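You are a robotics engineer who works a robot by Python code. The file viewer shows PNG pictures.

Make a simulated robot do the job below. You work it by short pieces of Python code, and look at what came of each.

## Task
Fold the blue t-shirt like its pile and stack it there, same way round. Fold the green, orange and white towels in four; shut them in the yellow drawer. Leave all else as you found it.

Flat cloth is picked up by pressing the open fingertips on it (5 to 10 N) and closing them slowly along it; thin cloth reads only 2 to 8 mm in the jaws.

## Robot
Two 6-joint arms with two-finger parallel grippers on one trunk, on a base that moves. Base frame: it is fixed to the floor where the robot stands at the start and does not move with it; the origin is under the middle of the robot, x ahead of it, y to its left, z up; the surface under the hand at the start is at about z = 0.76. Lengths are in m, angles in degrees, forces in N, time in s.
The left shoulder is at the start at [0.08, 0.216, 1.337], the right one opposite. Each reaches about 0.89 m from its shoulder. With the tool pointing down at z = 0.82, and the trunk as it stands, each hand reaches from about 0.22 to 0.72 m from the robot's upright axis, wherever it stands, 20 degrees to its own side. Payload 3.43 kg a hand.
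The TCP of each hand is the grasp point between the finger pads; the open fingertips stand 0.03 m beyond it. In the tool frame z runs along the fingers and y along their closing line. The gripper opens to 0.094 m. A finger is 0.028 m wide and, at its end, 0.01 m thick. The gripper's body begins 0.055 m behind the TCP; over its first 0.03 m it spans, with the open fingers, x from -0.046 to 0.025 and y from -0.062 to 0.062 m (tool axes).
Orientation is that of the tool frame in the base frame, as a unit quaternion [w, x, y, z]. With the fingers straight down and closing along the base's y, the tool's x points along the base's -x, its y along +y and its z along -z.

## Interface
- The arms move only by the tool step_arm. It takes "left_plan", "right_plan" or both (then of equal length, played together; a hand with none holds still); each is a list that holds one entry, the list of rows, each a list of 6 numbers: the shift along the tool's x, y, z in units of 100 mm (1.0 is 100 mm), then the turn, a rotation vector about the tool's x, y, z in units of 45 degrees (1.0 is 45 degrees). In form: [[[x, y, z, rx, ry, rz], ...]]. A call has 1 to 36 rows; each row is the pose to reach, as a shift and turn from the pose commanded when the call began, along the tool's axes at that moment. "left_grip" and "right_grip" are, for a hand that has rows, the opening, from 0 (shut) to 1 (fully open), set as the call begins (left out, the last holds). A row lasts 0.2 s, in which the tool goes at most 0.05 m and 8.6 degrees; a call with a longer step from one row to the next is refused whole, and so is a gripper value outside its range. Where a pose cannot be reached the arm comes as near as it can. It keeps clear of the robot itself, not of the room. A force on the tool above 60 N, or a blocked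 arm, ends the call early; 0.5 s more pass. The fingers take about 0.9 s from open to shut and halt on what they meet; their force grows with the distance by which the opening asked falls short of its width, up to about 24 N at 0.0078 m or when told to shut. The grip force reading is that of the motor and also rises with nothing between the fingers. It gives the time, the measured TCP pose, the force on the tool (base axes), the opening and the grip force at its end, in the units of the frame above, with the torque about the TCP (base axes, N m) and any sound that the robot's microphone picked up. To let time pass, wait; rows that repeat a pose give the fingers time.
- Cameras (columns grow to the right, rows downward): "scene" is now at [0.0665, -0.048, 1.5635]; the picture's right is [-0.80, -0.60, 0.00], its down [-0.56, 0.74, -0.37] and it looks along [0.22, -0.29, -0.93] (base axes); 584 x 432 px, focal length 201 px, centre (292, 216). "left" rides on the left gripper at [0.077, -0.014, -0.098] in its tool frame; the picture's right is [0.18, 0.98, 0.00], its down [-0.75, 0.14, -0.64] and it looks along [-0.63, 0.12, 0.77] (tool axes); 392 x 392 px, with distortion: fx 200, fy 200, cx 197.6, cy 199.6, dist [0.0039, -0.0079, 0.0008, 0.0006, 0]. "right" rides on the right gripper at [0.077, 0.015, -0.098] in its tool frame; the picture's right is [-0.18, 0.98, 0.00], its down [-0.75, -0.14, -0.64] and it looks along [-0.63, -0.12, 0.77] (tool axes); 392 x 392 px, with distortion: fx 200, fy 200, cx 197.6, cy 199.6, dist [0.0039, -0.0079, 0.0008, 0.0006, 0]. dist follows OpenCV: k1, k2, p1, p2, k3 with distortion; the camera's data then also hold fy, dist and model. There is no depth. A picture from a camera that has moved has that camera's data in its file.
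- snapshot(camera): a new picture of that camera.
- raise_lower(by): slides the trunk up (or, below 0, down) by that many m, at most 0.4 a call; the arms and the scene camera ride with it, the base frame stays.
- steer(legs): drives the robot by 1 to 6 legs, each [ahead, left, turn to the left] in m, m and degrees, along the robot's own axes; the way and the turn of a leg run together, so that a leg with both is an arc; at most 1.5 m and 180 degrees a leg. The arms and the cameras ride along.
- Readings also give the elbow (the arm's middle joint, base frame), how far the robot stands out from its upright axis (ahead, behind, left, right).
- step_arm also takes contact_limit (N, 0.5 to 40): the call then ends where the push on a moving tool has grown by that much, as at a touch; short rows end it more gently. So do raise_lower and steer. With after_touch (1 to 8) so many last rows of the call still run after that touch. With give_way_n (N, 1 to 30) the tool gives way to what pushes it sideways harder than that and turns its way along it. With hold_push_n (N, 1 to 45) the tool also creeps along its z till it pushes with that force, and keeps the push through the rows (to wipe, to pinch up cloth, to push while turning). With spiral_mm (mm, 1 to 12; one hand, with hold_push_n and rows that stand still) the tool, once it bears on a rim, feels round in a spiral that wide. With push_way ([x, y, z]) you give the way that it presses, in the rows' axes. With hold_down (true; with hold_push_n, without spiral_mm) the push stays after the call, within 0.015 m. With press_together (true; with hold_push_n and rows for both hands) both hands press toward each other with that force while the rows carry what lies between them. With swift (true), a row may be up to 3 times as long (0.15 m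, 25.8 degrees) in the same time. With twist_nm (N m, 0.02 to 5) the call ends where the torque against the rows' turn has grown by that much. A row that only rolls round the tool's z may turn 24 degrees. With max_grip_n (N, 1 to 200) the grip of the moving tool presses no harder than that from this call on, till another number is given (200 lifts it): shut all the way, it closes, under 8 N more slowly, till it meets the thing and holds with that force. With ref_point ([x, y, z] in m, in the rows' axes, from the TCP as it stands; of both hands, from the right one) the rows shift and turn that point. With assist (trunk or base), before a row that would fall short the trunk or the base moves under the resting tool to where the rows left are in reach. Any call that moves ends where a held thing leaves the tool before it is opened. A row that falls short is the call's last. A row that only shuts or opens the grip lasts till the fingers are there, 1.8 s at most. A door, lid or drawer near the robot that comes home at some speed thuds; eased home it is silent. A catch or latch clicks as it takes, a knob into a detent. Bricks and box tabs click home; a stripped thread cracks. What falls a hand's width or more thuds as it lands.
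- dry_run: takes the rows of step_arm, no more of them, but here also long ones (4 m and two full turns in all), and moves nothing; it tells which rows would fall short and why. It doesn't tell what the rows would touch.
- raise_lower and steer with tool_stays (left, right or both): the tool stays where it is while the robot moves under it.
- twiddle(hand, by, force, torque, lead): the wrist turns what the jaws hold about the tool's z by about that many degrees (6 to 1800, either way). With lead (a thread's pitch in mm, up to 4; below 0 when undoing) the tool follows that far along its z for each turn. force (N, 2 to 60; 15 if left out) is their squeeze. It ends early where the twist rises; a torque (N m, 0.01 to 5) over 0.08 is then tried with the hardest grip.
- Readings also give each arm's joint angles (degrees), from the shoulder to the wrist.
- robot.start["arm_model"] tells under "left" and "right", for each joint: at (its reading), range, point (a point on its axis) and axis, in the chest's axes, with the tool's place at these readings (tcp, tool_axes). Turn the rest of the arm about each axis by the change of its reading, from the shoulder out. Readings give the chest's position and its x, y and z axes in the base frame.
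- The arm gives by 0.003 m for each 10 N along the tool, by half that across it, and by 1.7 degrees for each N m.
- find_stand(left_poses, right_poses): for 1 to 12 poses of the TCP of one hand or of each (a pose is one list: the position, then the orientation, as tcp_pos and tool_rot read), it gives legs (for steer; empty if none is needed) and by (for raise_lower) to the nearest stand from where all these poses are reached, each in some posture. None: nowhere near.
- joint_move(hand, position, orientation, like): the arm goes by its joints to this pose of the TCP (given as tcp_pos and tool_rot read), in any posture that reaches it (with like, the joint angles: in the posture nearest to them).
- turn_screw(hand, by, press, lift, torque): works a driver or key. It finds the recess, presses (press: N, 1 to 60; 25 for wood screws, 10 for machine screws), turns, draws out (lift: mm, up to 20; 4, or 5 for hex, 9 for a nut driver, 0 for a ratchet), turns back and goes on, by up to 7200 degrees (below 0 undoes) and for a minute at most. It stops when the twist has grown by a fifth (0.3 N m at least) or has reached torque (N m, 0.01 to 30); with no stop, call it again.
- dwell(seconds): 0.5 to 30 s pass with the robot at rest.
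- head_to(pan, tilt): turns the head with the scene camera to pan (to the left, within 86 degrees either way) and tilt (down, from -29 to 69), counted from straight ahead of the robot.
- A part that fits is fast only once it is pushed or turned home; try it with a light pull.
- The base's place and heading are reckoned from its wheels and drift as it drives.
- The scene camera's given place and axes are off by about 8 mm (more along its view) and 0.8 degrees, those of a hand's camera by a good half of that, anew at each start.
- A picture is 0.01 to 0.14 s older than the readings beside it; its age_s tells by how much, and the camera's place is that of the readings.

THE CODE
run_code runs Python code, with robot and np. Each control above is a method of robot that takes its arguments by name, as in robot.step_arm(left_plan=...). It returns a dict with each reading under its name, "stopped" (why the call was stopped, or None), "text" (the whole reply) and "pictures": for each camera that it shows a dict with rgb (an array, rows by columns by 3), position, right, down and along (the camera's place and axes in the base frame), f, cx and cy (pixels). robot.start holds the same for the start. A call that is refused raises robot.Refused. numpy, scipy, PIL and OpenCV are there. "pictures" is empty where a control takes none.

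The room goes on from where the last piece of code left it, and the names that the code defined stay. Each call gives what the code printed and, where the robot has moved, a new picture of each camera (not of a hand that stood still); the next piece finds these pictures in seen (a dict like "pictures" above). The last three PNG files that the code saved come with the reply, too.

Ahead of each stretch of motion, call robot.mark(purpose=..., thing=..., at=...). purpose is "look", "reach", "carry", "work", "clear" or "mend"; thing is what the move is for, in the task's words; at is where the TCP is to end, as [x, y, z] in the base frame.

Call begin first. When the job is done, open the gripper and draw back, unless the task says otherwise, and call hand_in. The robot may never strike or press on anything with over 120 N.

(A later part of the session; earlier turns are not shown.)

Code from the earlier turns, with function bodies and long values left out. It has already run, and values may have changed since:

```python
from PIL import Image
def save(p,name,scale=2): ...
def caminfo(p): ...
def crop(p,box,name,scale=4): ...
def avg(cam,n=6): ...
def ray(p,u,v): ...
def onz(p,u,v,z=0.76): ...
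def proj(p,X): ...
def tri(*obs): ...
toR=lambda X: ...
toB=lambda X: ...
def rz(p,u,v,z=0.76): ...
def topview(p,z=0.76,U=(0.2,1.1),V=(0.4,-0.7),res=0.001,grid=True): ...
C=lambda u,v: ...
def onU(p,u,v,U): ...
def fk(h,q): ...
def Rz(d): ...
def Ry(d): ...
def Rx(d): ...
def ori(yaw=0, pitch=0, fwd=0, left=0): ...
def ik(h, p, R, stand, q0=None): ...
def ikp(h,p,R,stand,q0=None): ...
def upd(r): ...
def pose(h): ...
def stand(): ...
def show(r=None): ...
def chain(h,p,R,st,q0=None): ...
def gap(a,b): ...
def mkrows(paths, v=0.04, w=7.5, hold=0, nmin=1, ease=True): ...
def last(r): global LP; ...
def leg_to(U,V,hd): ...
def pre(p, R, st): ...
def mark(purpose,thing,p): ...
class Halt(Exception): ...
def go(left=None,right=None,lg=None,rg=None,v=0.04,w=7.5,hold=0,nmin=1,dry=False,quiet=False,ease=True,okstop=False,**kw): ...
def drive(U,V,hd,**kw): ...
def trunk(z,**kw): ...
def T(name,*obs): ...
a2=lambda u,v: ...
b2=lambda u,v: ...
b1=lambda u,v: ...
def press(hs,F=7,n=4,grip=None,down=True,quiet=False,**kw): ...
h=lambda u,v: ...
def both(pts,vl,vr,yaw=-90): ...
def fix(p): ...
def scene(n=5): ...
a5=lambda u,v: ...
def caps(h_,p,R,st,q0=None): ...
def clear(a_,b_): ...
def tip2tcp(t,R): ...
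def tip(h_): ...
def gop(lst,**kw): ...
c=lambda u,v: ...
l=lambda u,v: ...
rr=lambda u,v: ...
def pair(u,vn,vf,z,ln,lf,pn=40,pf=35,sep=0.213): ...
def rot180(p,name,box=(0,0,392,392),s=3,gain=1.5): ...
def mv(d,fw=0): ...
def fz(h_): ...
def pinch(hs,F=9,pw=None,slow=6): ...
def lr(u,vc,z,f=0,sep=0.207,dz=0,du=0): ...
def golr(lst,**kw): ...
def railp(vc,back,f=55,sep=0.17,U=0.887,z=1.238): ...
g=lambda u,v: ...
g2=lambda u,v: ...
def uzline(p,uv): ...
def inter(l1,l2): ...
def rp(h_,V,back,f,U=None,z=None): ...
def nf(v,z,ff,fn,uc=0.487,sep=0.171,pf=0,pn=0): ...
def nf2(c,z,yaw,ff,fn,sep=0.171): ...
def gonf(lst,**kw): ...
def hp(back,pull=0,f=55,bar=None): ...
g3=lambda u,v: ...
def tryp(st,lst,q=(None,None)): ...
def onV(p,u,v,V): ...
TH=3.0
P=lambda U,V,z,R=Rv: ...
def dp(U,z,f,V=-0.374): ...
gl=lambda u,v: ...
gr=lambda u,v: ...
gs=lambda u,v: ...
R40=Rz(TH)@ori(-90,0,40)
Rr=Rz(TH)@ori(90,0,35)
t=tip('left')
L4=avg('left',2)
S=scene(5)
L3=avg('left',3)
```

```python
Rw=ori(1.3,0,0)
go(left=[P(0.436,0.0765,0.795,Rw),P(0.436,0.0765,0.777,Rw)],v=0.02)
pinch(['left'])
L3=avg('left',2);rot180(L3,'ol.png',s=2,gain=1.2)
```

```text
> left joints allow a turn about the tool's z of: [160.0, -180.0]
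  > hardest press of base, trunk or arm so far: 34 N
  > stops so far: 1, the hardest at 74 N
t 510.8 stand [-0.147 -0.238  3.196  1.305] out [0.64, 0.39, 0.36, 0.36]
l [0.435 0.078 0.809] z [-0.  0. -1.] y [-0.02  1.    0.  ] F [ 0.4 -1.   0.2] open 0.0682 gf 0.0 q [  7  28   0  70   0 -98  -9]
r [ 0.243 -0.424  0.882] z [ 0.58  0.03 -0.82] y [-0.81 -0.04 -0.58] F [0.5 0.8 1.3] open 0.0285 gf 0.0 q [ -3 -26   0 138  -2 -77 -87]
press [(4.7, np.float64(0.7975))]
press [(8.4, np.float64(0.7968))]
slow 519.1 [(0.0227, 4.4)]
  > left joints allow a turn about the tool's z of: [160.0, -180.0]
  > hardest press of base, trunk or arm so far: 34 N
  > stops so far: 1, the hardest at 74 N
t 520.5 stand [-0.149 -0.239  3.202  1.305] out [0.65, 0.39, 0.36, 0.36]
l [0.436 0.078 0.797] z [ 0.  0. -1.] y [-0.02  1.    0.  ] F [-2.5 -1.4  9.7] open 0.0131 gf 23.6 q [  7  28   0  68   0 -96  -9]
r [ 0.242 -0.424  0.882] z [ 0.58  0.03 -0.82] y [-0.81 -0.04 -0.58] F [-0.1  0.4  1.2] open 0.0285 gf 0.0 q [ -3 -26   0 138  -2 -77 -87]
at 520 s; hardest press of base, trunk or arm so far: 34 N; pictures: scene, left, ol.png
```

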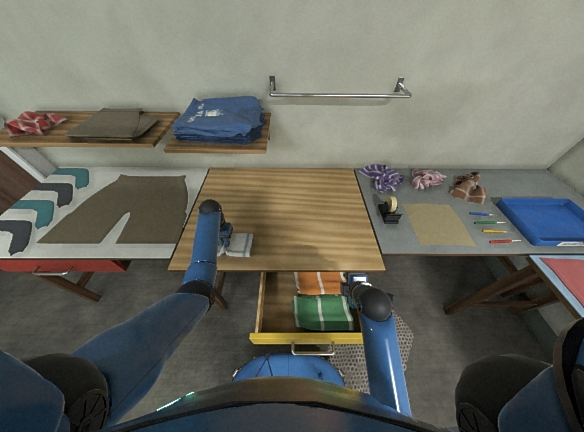

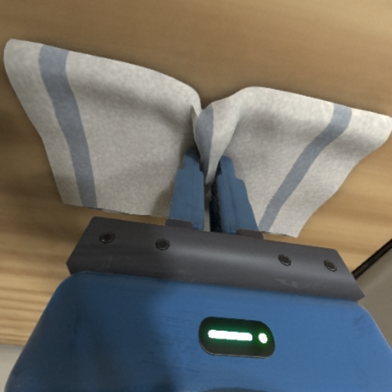

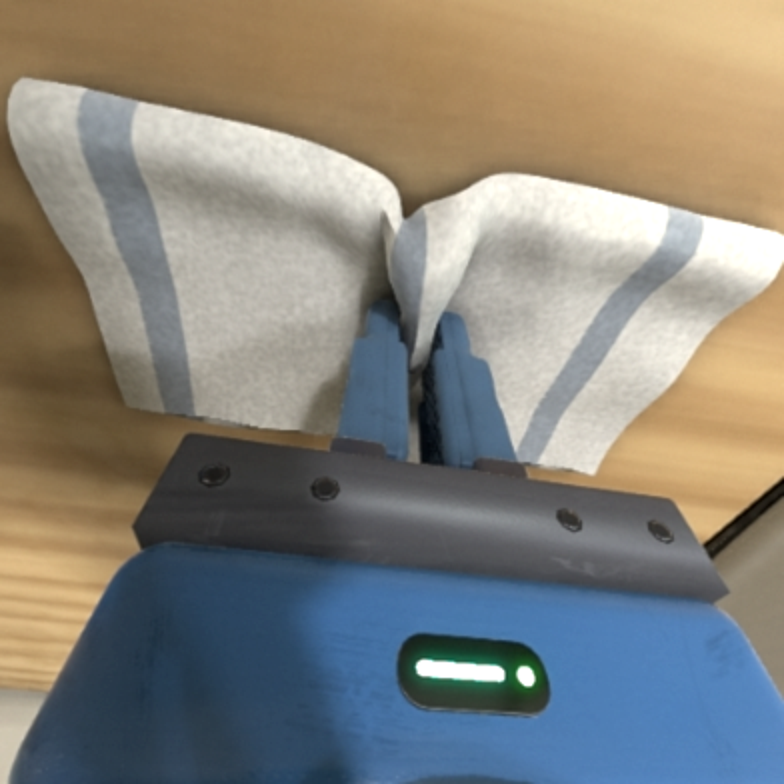

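```python
mark('work','white towel',[0.44,-0.16,0.94])
def wp(U,z,f,V=-0.178): return P(U,V-(0.3-U)*0.052,z,Rz(TH)@ori(90,0,f))
go(left=[P(0.436,0.077,0.85,ori(1.3,0,1)),P(0.442,0.072,0.912,ori(4,0,13)),P(0.455,-0.04,0.925,ori(50,0,30)),wp(0.465,0.92,48)],v=0.018,w=6)
L3=avg('left',2);rot180(L3,'ol.png',box=(20,0,372,280),s=3,gain=1.2)
R3=avg('right',2)
S=scene(4);crop(S,(200,190,380,360),'c.png',6)
```

```text
> left joints allow a turn about the tool's z of: [280.0, -50.0]
  > hardest press of base, trunk or arm so far: 34 N
  > stops so far: 1, the hardest at 74 N
t 525.8 stand [-0.147 -0.239  3.202  1.305] out [0.63, 0.39, 0.36, 0.36]
l [ 0.443 -0.171  0.935] z [ 0.74  0.03 -0.67] y [-0.67 -0.04 -0.74] F [-0.1 -2.2  2.2] open 0.0115 gf 21.0 q [-26  11   0 107 -20 -74 114]
r [ 0.243 -0.424  0.882] z [ 0.58  0.03 -0.82] y [-0.81 -0.04 -0.58] F [ 0.  -1.1  2.6] open 0.0285 gf 0.1 q [ -3 -26   0 138  -2 -77 -87]
at 527 s; hardest press of base, trunk or arm so far: 34 N; pictures: scene, left, ol.png, c.png
```

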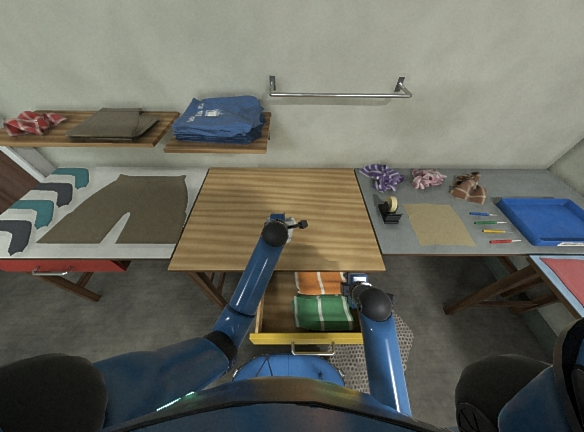

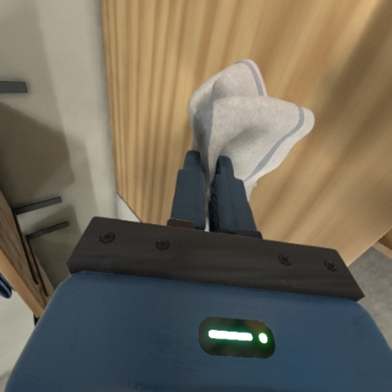

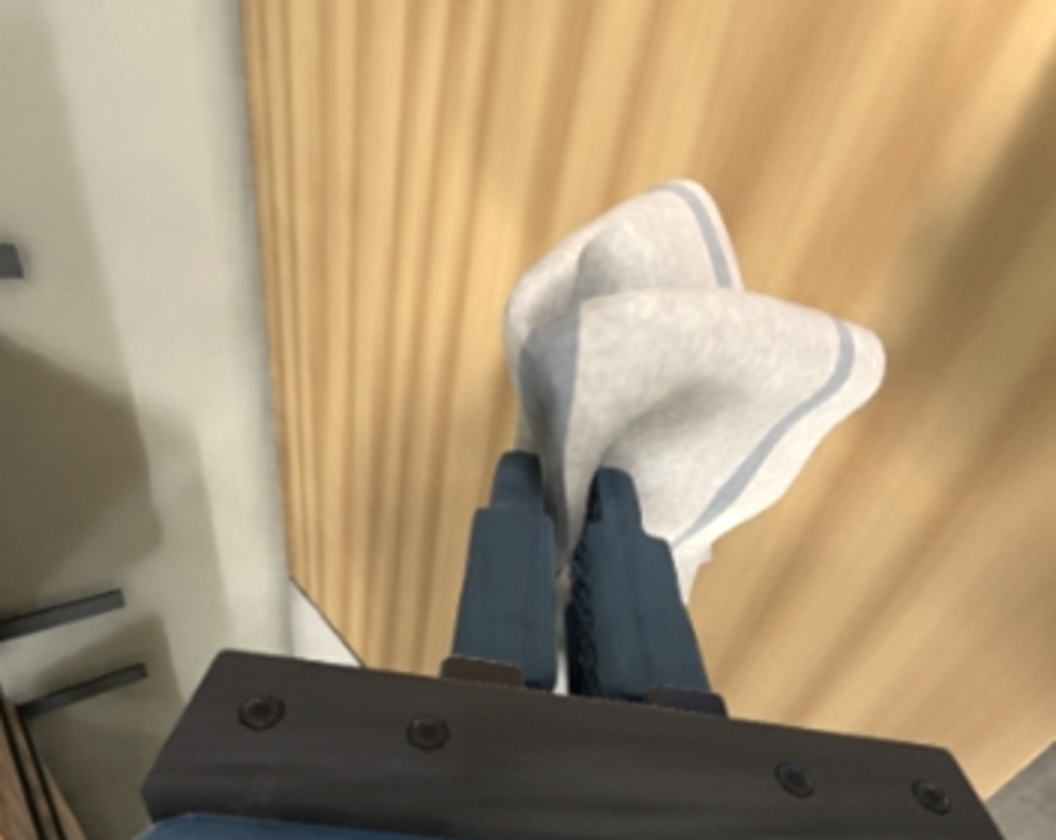

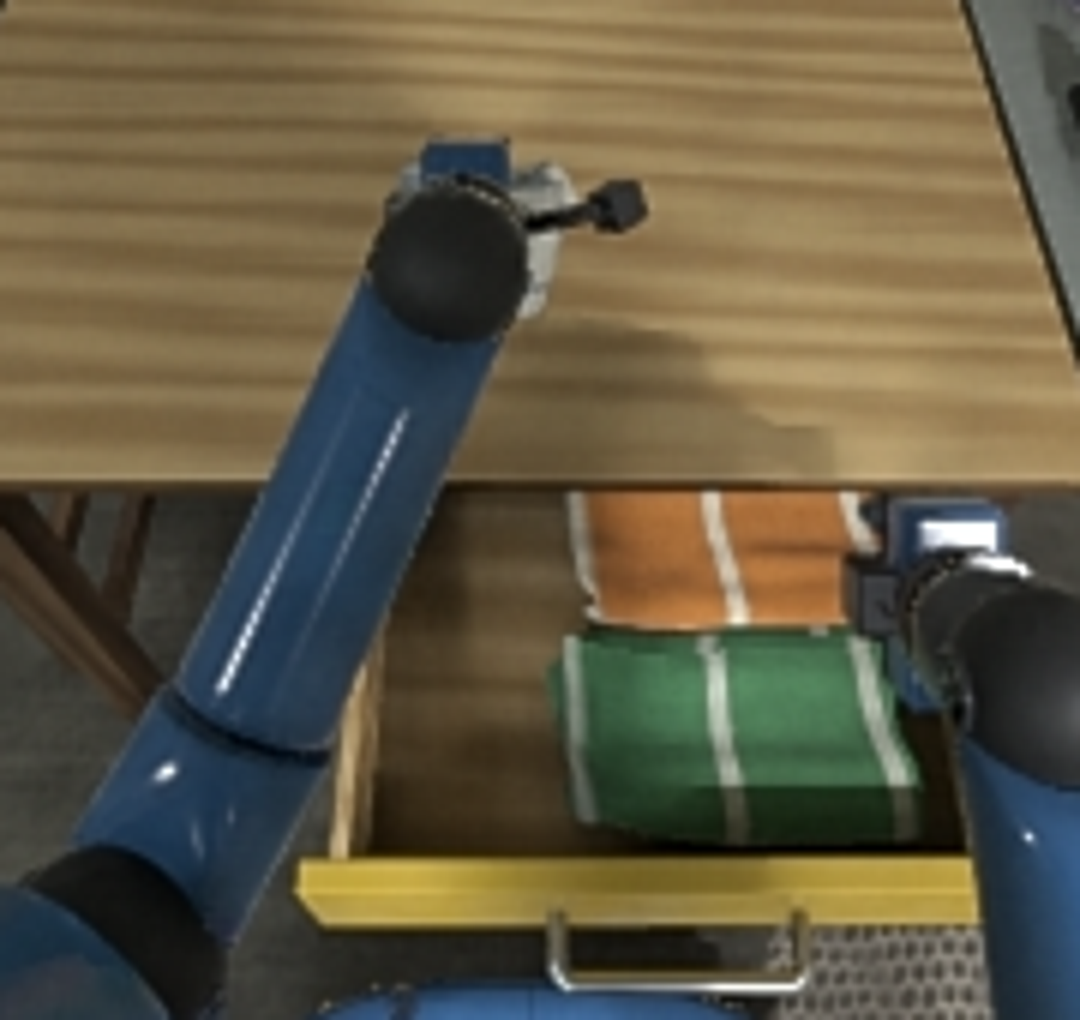

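```python
gl=lambda u,v:(L3,20+u/3,v/3); gs=lambda u,v:(S,200+u/6,190+v/6)
print(tip('left'))
T('near tube corner',gl(882,360),gs(535,312))
T('far tube corner',gl(682,182),gs(552,166))
for nm,(u,v),z in [('wall floor',(372,850),0.636),('wall floor2',(385,640),0.636),('orange far',(567,497),0.66),('orange near',(588,610),0.66),('green low',(549,680),0.64),('green up',(563,640),0.663),('green near',(575,820),0.655),('edge',(500,481),0.76)]:
    print(nm,rz(*gs(u,v),z).round(3))
d=go(left=[wp(0.447,0.892,52),wp(0.40,0.876,52),wp(0.345,0.84,50),wp(0.305,0.785,47),wp(0.293,0.715,44),wp(0.29,0.68,35),wp(0.275,0.664,29)],v=0.02,dry=True)
```

```text
[ 0.4647 -0.1695  0.9144]
near tube corner [ 0.436 -0.213  0.819] [0.0006, 0.0006]
far tube corner [ 0.361 -0.24   1.059] [0.0176, 0.0176]
wall floor [ 0.123 -0.122  0.636]
wall floor2 [ 0.26  -0.112  0.636]
orange far [ 0.368 -0.242  0.66 ]
orange near [ 0.281 -0.261  0.66 ]
green low [ 0.237 -0.235  0.64 ]
green up [ 0.258 -0.244  0.663]
green near [ 0.144 -0.257  0.655]
edge [ 0.333 -0.194  0.76 ]
18 rows: every row is in reach
at 527 s; hardest press of base, trunk or arm so far: 34 N; pictures: scene
```

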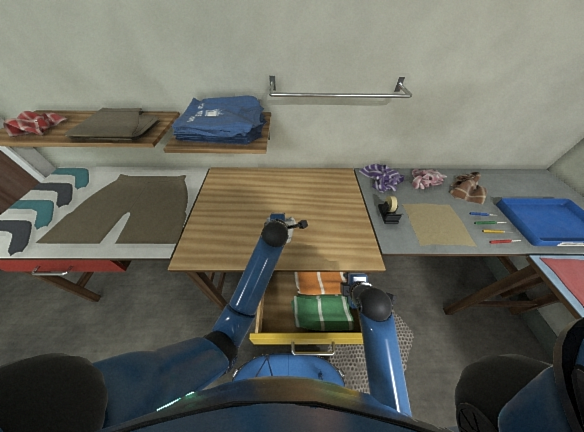

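```python
mark('work','white towel',[0.29,-0.178,0.80])
go(left=[wp(0.50,0.915,62),wp(0.505,0.89,72),wp(0.47,0.868,72),wp(0.42,0.852,68),wp(0.365,0.825,58)],v=0.015,w=6)
L3=avg('left',2);rot180(L3,'ol.png',box=(20,0,372,280),s=3,gain=1.2)
S=scene(4);crop(S,(220,200,340,300),'c.png',8)
```

```text
> left joints allow a turn about the tool's z of: [310.0, -30.0]
  > hardest press of base, trunk or arm so far: 34 N
  > stops so far: 1, the hardest at 74 N
t 530.1 stand [-0.147 -0.239  3.196  1.305] out [0.52, 0.39, 0.36, 0.36]
l [ 0.339 -0.176  0.841] z [ 0.85  0.05 -0.53] y [-0.53 -0.03 -0.85] F [-1.2 -1.7  0.5] open 0.011 gf 19.5 q [-38 -10   0 108 -40 -54 138]
r [ 0.243 -0.424  0.882] z [ 0.58  0.03 -0.82] y [-0.81 -0.04 -0.58] F [ 0.1 -1.   2.2] open 0.0285 gf 0.1 q [ -3 -26   0 138  -2 -77 -87]
at 530 s; hardest press of base, trunk or arm so far: 34 N; pictures: scene, left, ol.png, c.png
```

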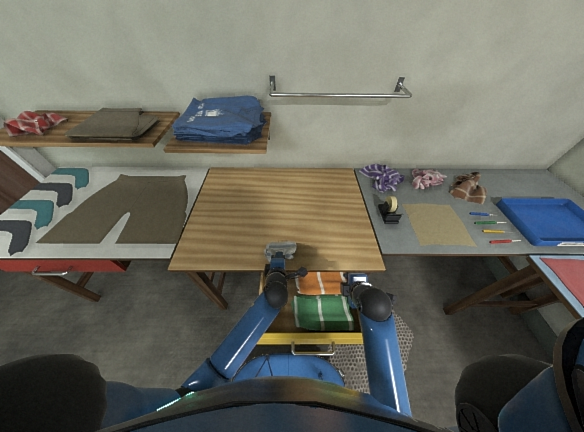

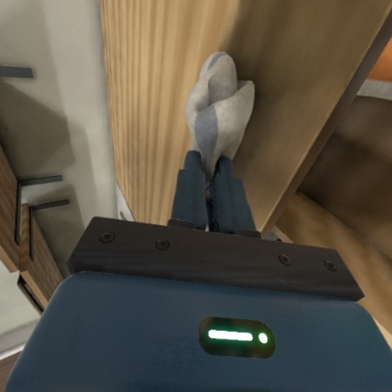

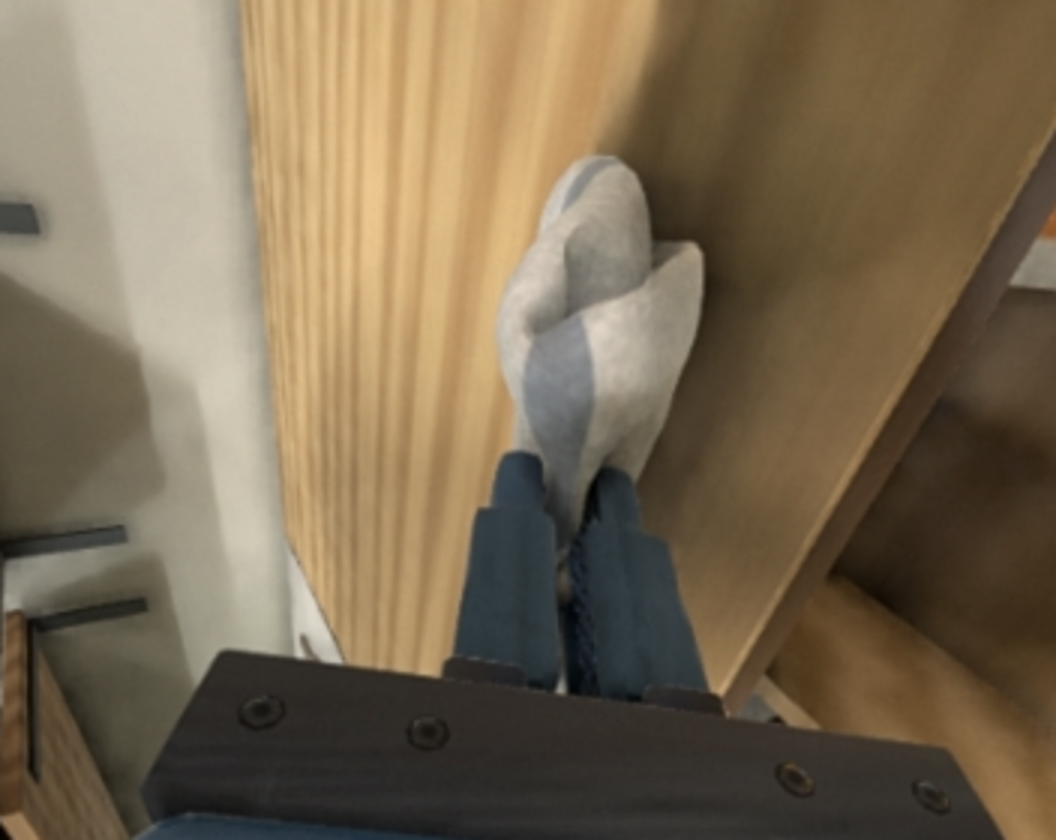

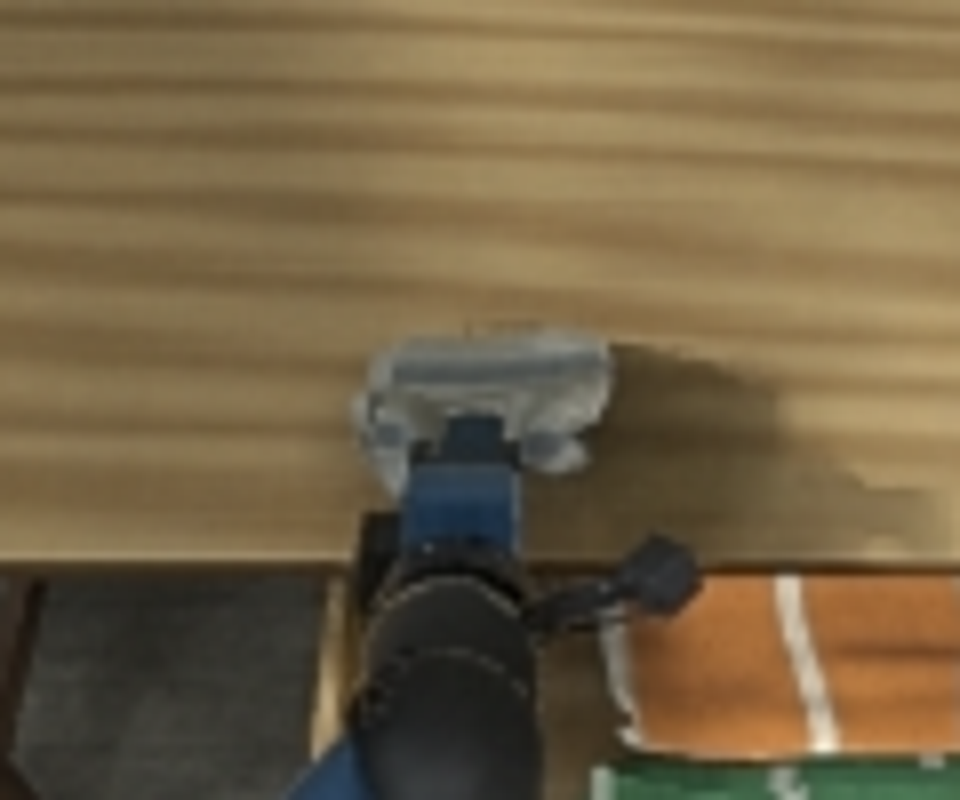

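```python
S=scene(10);R3=avg('right',3)
Image.fromarray(np.clip(topview(S,0.775,U=(0.30,0.52),V=(-0.04,-0.32),res=0.0003)*1.4,0,255).astype(np.uint8)).save('tv.png')
rot180(R3,'or.png',s=2,gain=1.3)
```

```text
at 530 s; hardest press of base, trunk or arm so far: 34 N; pictures: tv.png, or.png
```

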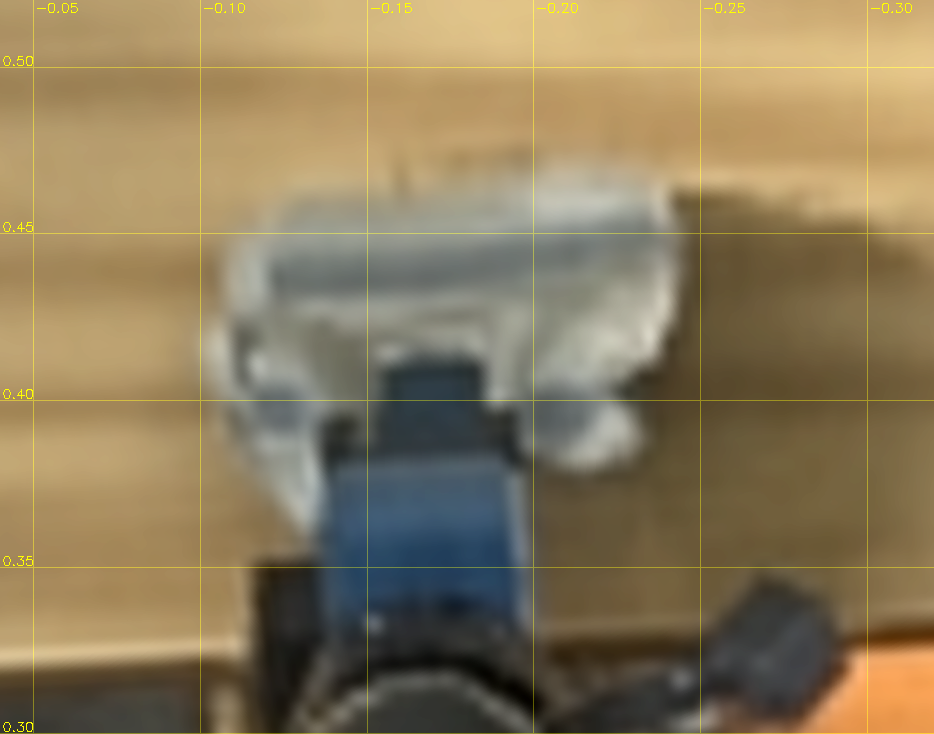

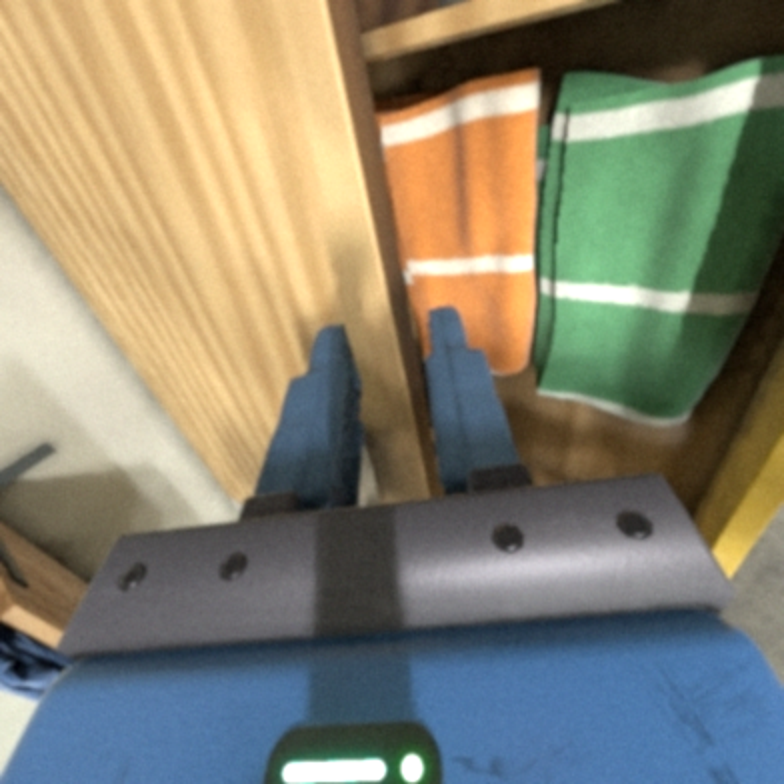

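```python
mark('carry','white towel',[0.24,-0.188,0.69])
go(left=[wp(0.32,0.79,51,-0.187),wp(0.298,0.75,46,-0.189),wp(0.293,0.70,40,-0.189),wp(0.285,0.67,32,-0.188),wp(0.245,0.664,27,-0.185)],v=0.012,w=5,contact_limit=8,okstop=True)
L3=avg('left',2);rot180(L3,'ol.png',box=(20,0,372,280),s=3,gain=1.5)
S=scene(6);crop(S,(230,245,350,355),'c.png',8)
R3=avg('right',2);rot180(R3,'or.png',box=(100,100,392,280),s=3,gain=1.5)
```

```text
> left joints allow a turn about the tool's z of: [310.0, -30.0]
  > hardest press of base, trunk or arm so far: 34 N
  > stops so far: 1, the hardest at 74 N
t 539.0 stand [-0.147 -0.238  3.196  1.305] out [0.42, 0.39, 0.36, 0.36]
l [ 0.231 -0.188  0.692] z [ 0.45  0.02 -0.89] y [-0.89 -0.05 -0.45] F [-0.6 -1.3  0.7] open 0.0104 gf 17.9 q [-42 -11   0  95 -19 -65 137]
r [ 0.243 -0.424  0.882] z [ 0.58  0.03 -0.82] y [-0.81 -0.04 -0.58] F [ 0.2 -1.   2.4] open 0.0285 gf 0.0 q [ -3 -26   0 138  -2 -77 -87]
at 539 s; hardest press of base, trunk or arm so far: 34 N; pictures: scene, left, ol.png, c.png, or.png
```

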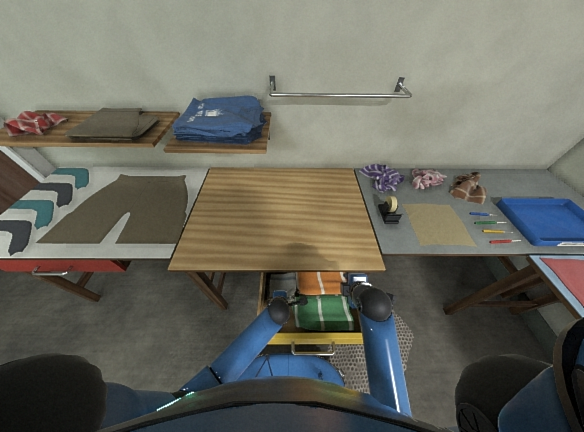

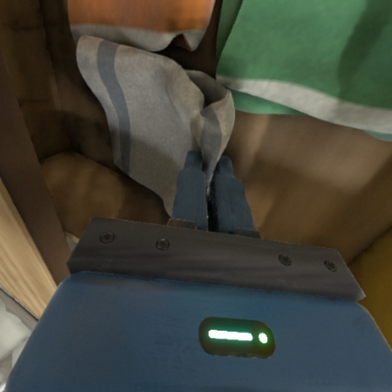

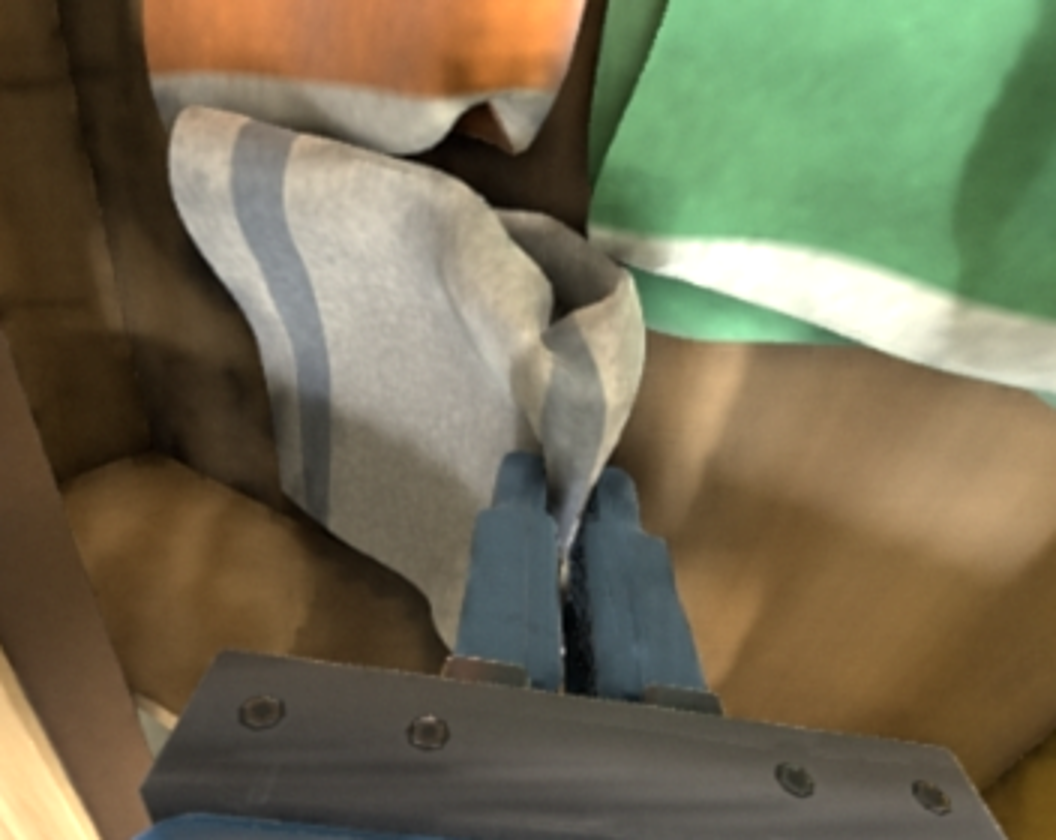

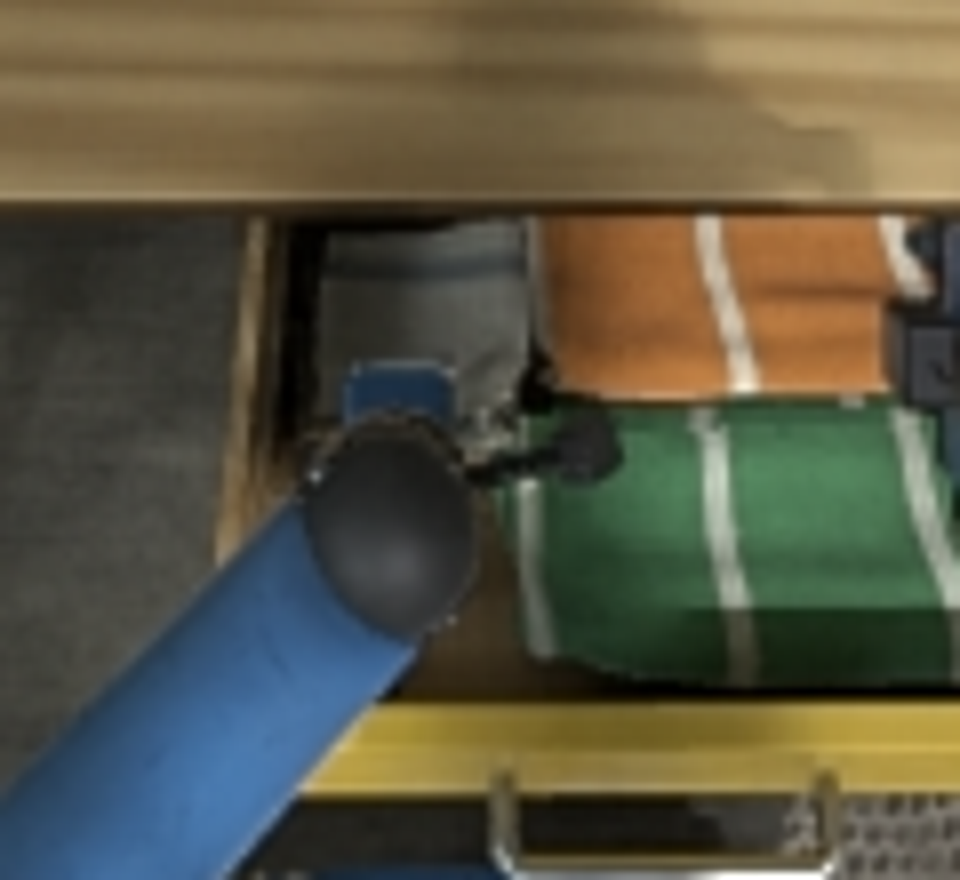

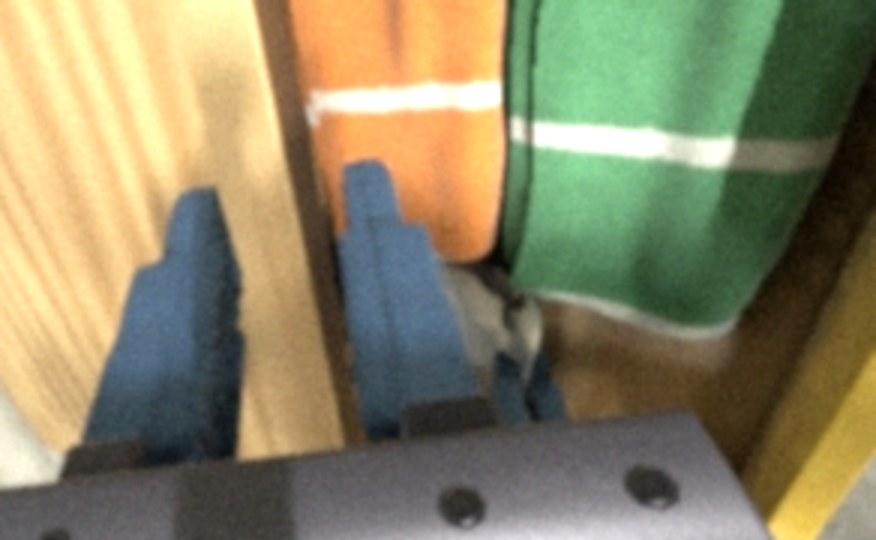

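```python
def gam(im,g_=0.55,k=1.25): return np.clip(255*(np.asarray(im,float)/255)**g_*k,0,255).astype(np.uint8)
S=scene(12);L3=avg('left',6)
Image.fromarray(gam(topview(S,0.65,U=(0.15,0.42),V=(-0.05,-0.35),res=0.0003))).save('tv.png')
im=Image.fromarray(gam(L3['rgb'],0.6,1.15)).crop((20,0,280,260));im.resize((1040,1040),Image.BICUBIC).save('ol.png')
```

```text
at 539 s; hardest press of base, trunk or arm so far: 34 N; pictures: tv.png, ol.png
```

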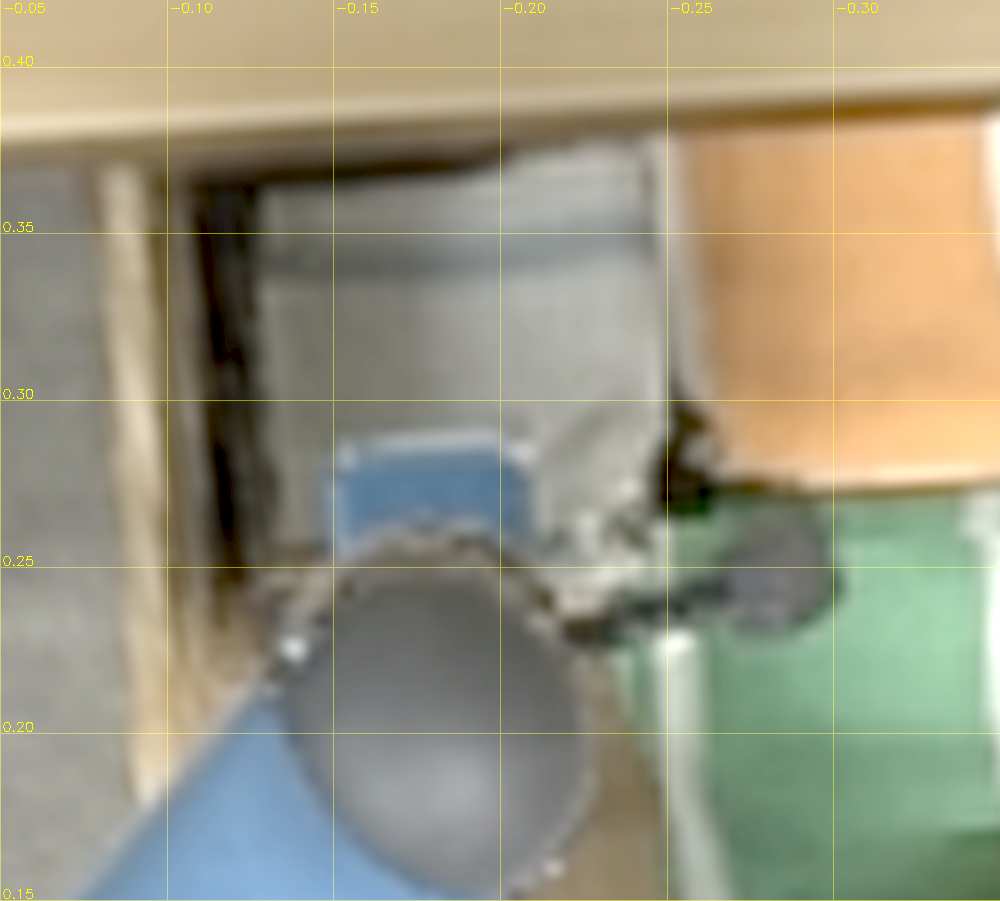

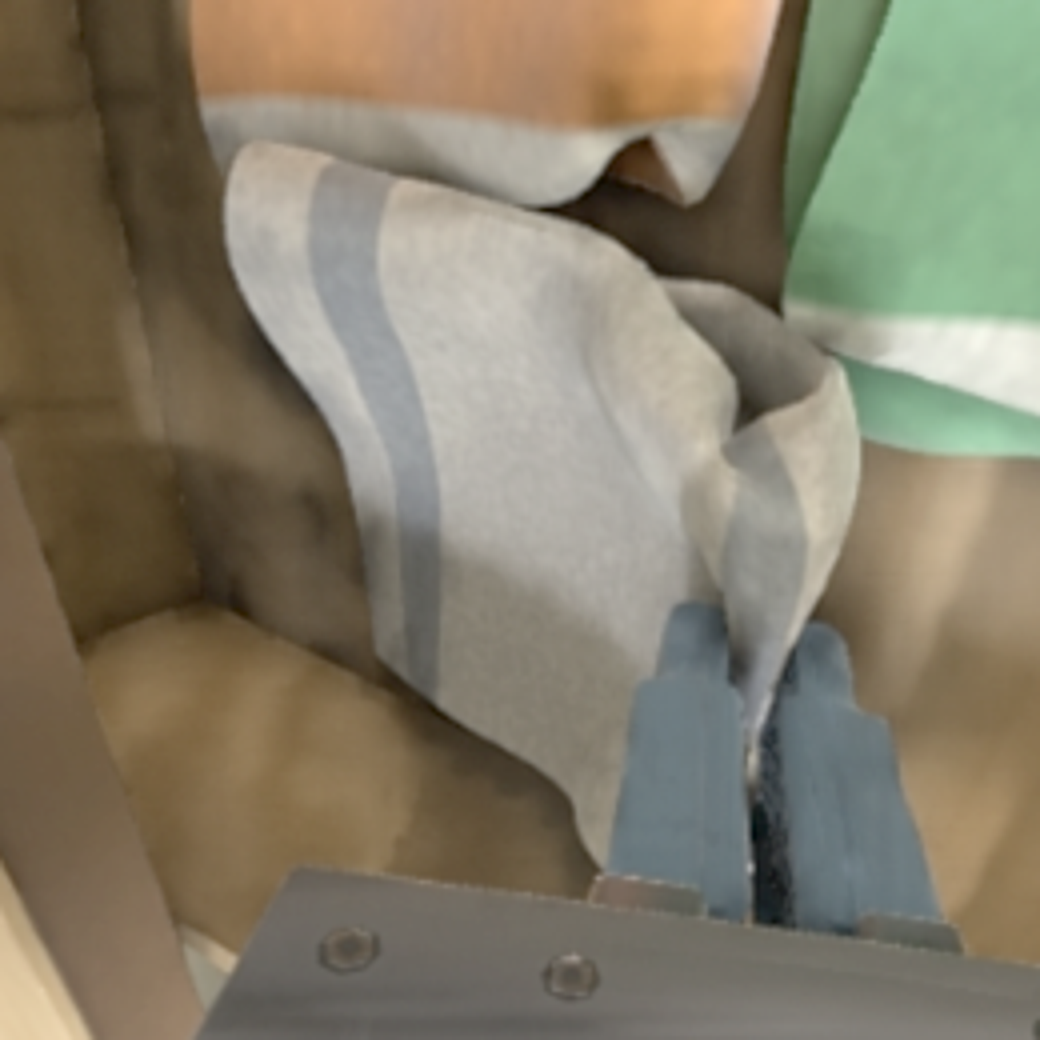

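```python
mark('clear','white towel',[0.2,-0.17,0.85])
go(left=[wp(0.243,0.665,27,-0.182)],lg=0.33,nmin=3,quiet=True)
go(left=[wp(0.233,0.70,27,-0.181),wp(0.225,0.80,30,-0.15)],v=0.022)
L3=avg('left',4);S=scene(8);R3=avg('right',4)
Image.fromarray(gam(topview(S,0.65,U=(0.10,0.42),V=(-0.05,-0.55),res=0.0004),0.7,1.2)).save('tv.png')
im=Image.fromarray(gam(L3['rgb'],0.7,1.15)).crop((40,0,340,260));im.resize((1200,1040),Image.BICUBIC).save('ol.png')
im=Image.fromarray(gam(R3['rgb'],0.7,1.15)).crop((150,120,350,270));im.resize((1000,750),Image.BICUBIC).save('or.png')
```

```text
> left joints allow a turn about the tool's z of: [300.0, -40.0]
  > hardest press of base, trunk or arm so far: 34 N
  > stops so far: 1, the hardest at 74 N
t 541.8 stand [-0.147 -0.239  3.196  1.305] out [0.42, 0.39, 0.36, 0.36]
l [ 0.21  -0.154  0.826] z [ 0.5   0.03 -0.87] y [-0.87 -0.04 -0.5 ] F [-1.7 -1.3 -1.2] open 0.0314 gf 0.1 q [-40 -18   0 125 -19 -83 128]
r [ 0.243 -0.424  0.882] z [ 0.58  0.03 -0.82] y [-0.81 -0.04 -0.58] F [ 0.1 -1.   2.6] open 0.0285 gf 0.1 q [ -3 -26   0 138  -2 -77 -87]
at 542 s; hardest press of base, trunk or arm so far: 34 N; pictures: scene, left, tv.png, ol.png, or.png
```

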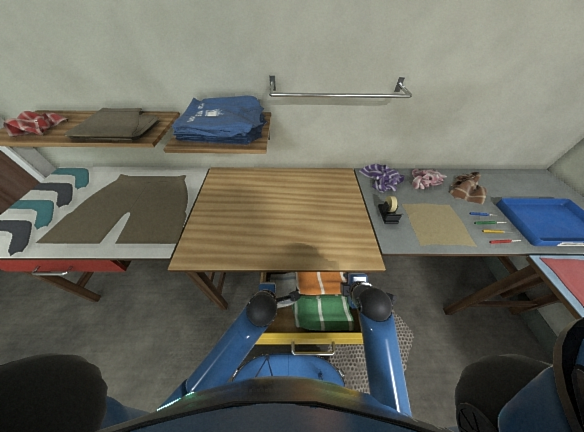

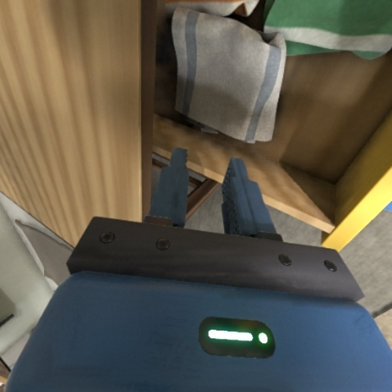

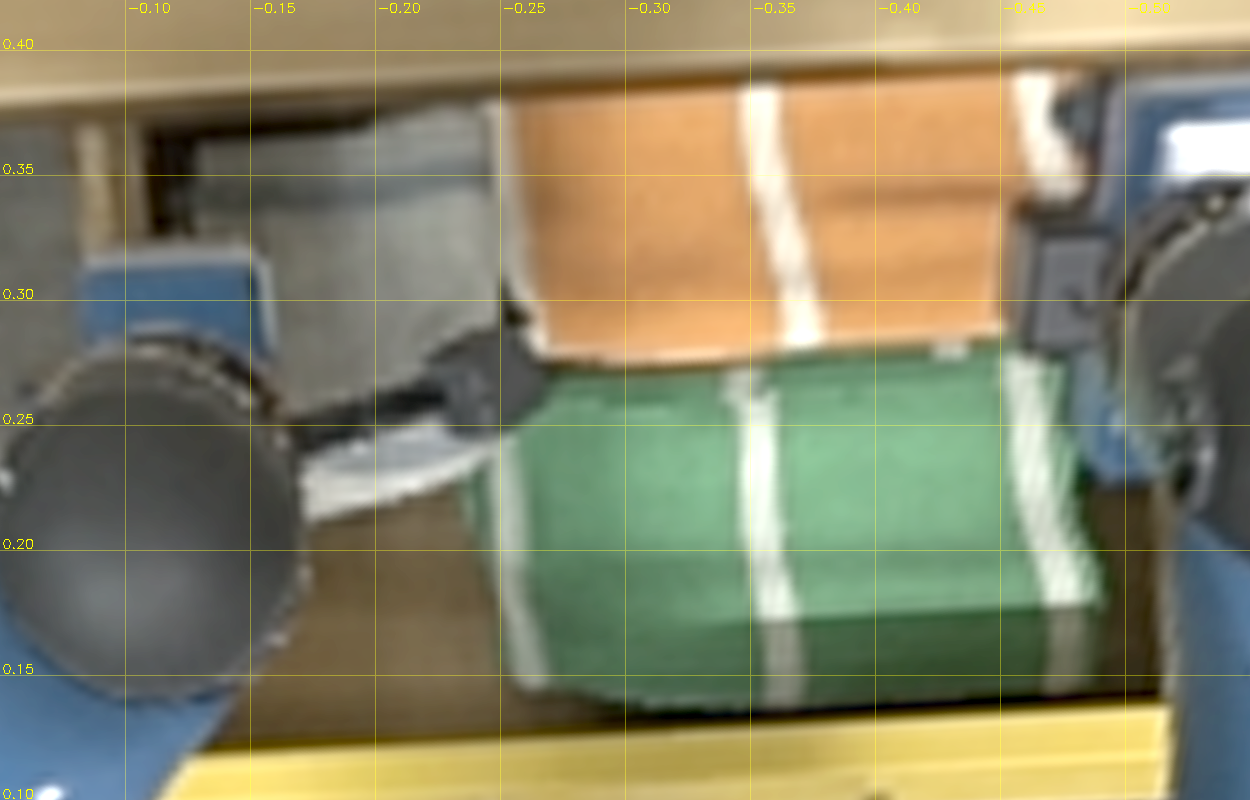

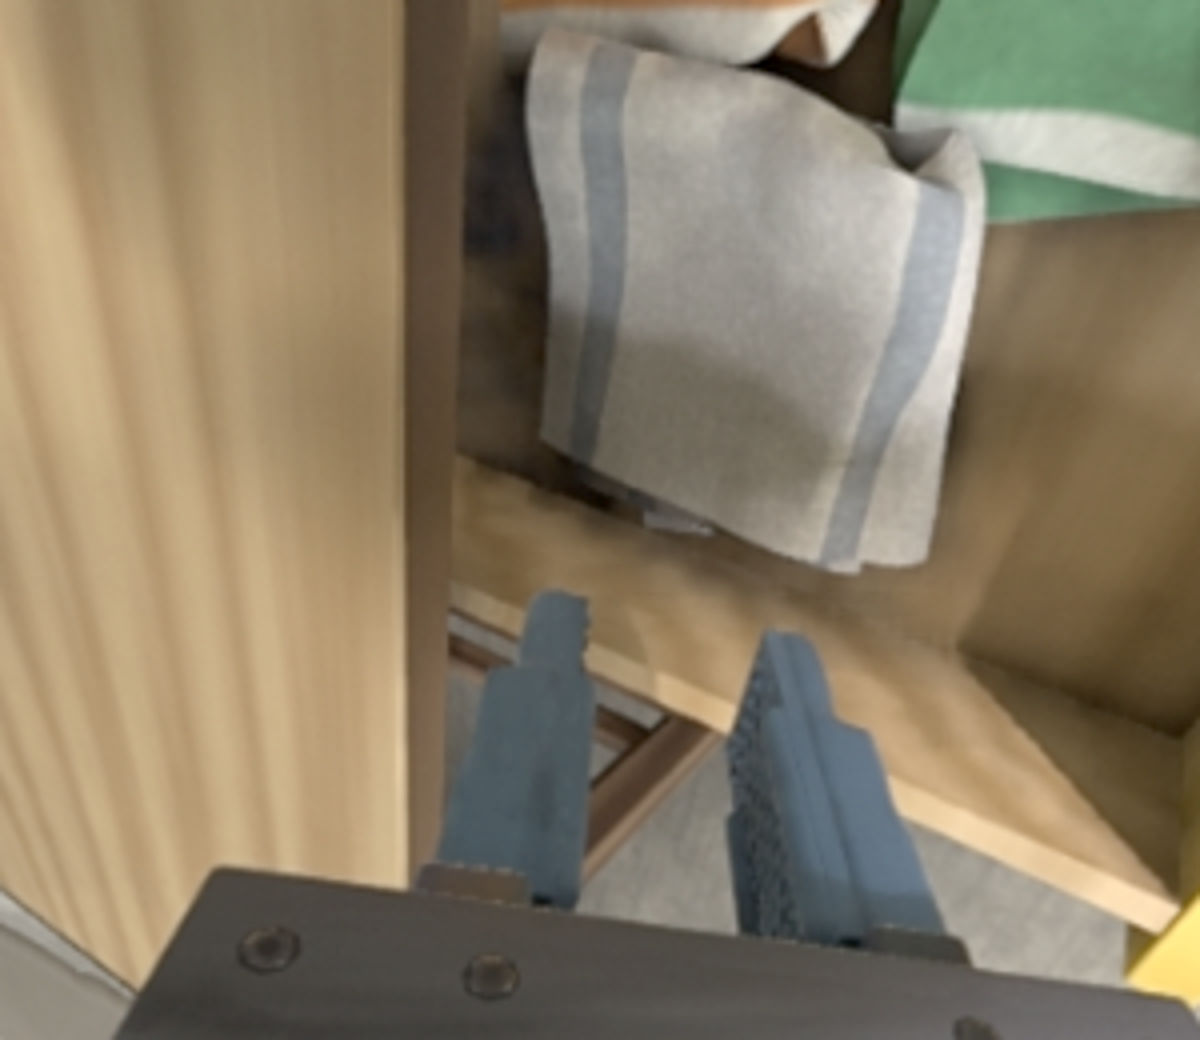

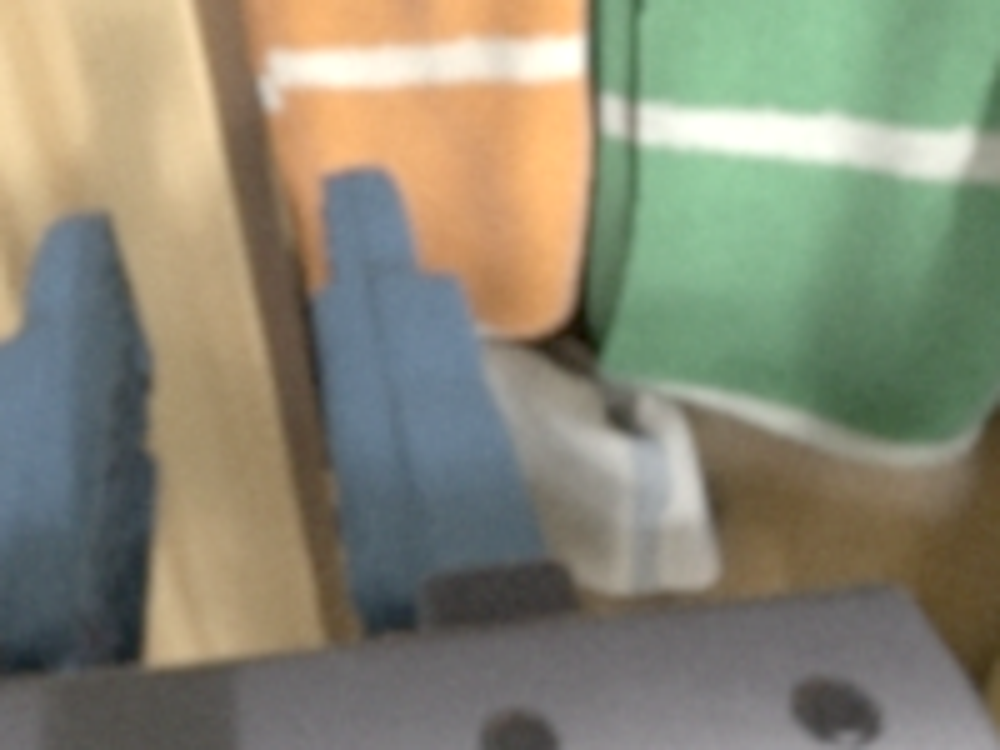

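```python
L3=avg('left',10)
Image.fromarray(gam(topview(L3,0.645,U=(0.17,0.42),V=(-0.07,-0.29),res=0.00025),0.55,1.25)).save('tv.png')
im=Image.fromarray(gam(L3['rgb'],0.5,1.4)).crop((165,95,245,155));im.resize((1200,900),Image.BICUBIC).save('ol.png')
gl=lambda u,v:(L3,40+u/4,v/4);gr=lambda u,v:(R3,150+u/5,120+v/5)
T('fold left corner',gl(925,562),gr(718,585))
T('stripe left end',gl(838,570),gr(645,593))
T('kink top',gl(918,180),gr(640,435))
T('kink out',gl(955,132),gr(660,397))
```

```text
fold left corner [ 0.2   -0.148  0.656] [0.0034, 0.0034]
stripe left end [ 0.224 -0.138  0.666] [0.0047, 0.0047]
kink top [ 0.238 -0.234  0.674] [0.0017, 0.0017]
kink out [ 0.236 -0.245  0.663] [0.0015, 0.0015]
at 542 s; hardest press of base, trunk or arm so far: 34 N; pictures: tv.png, ol.png
```

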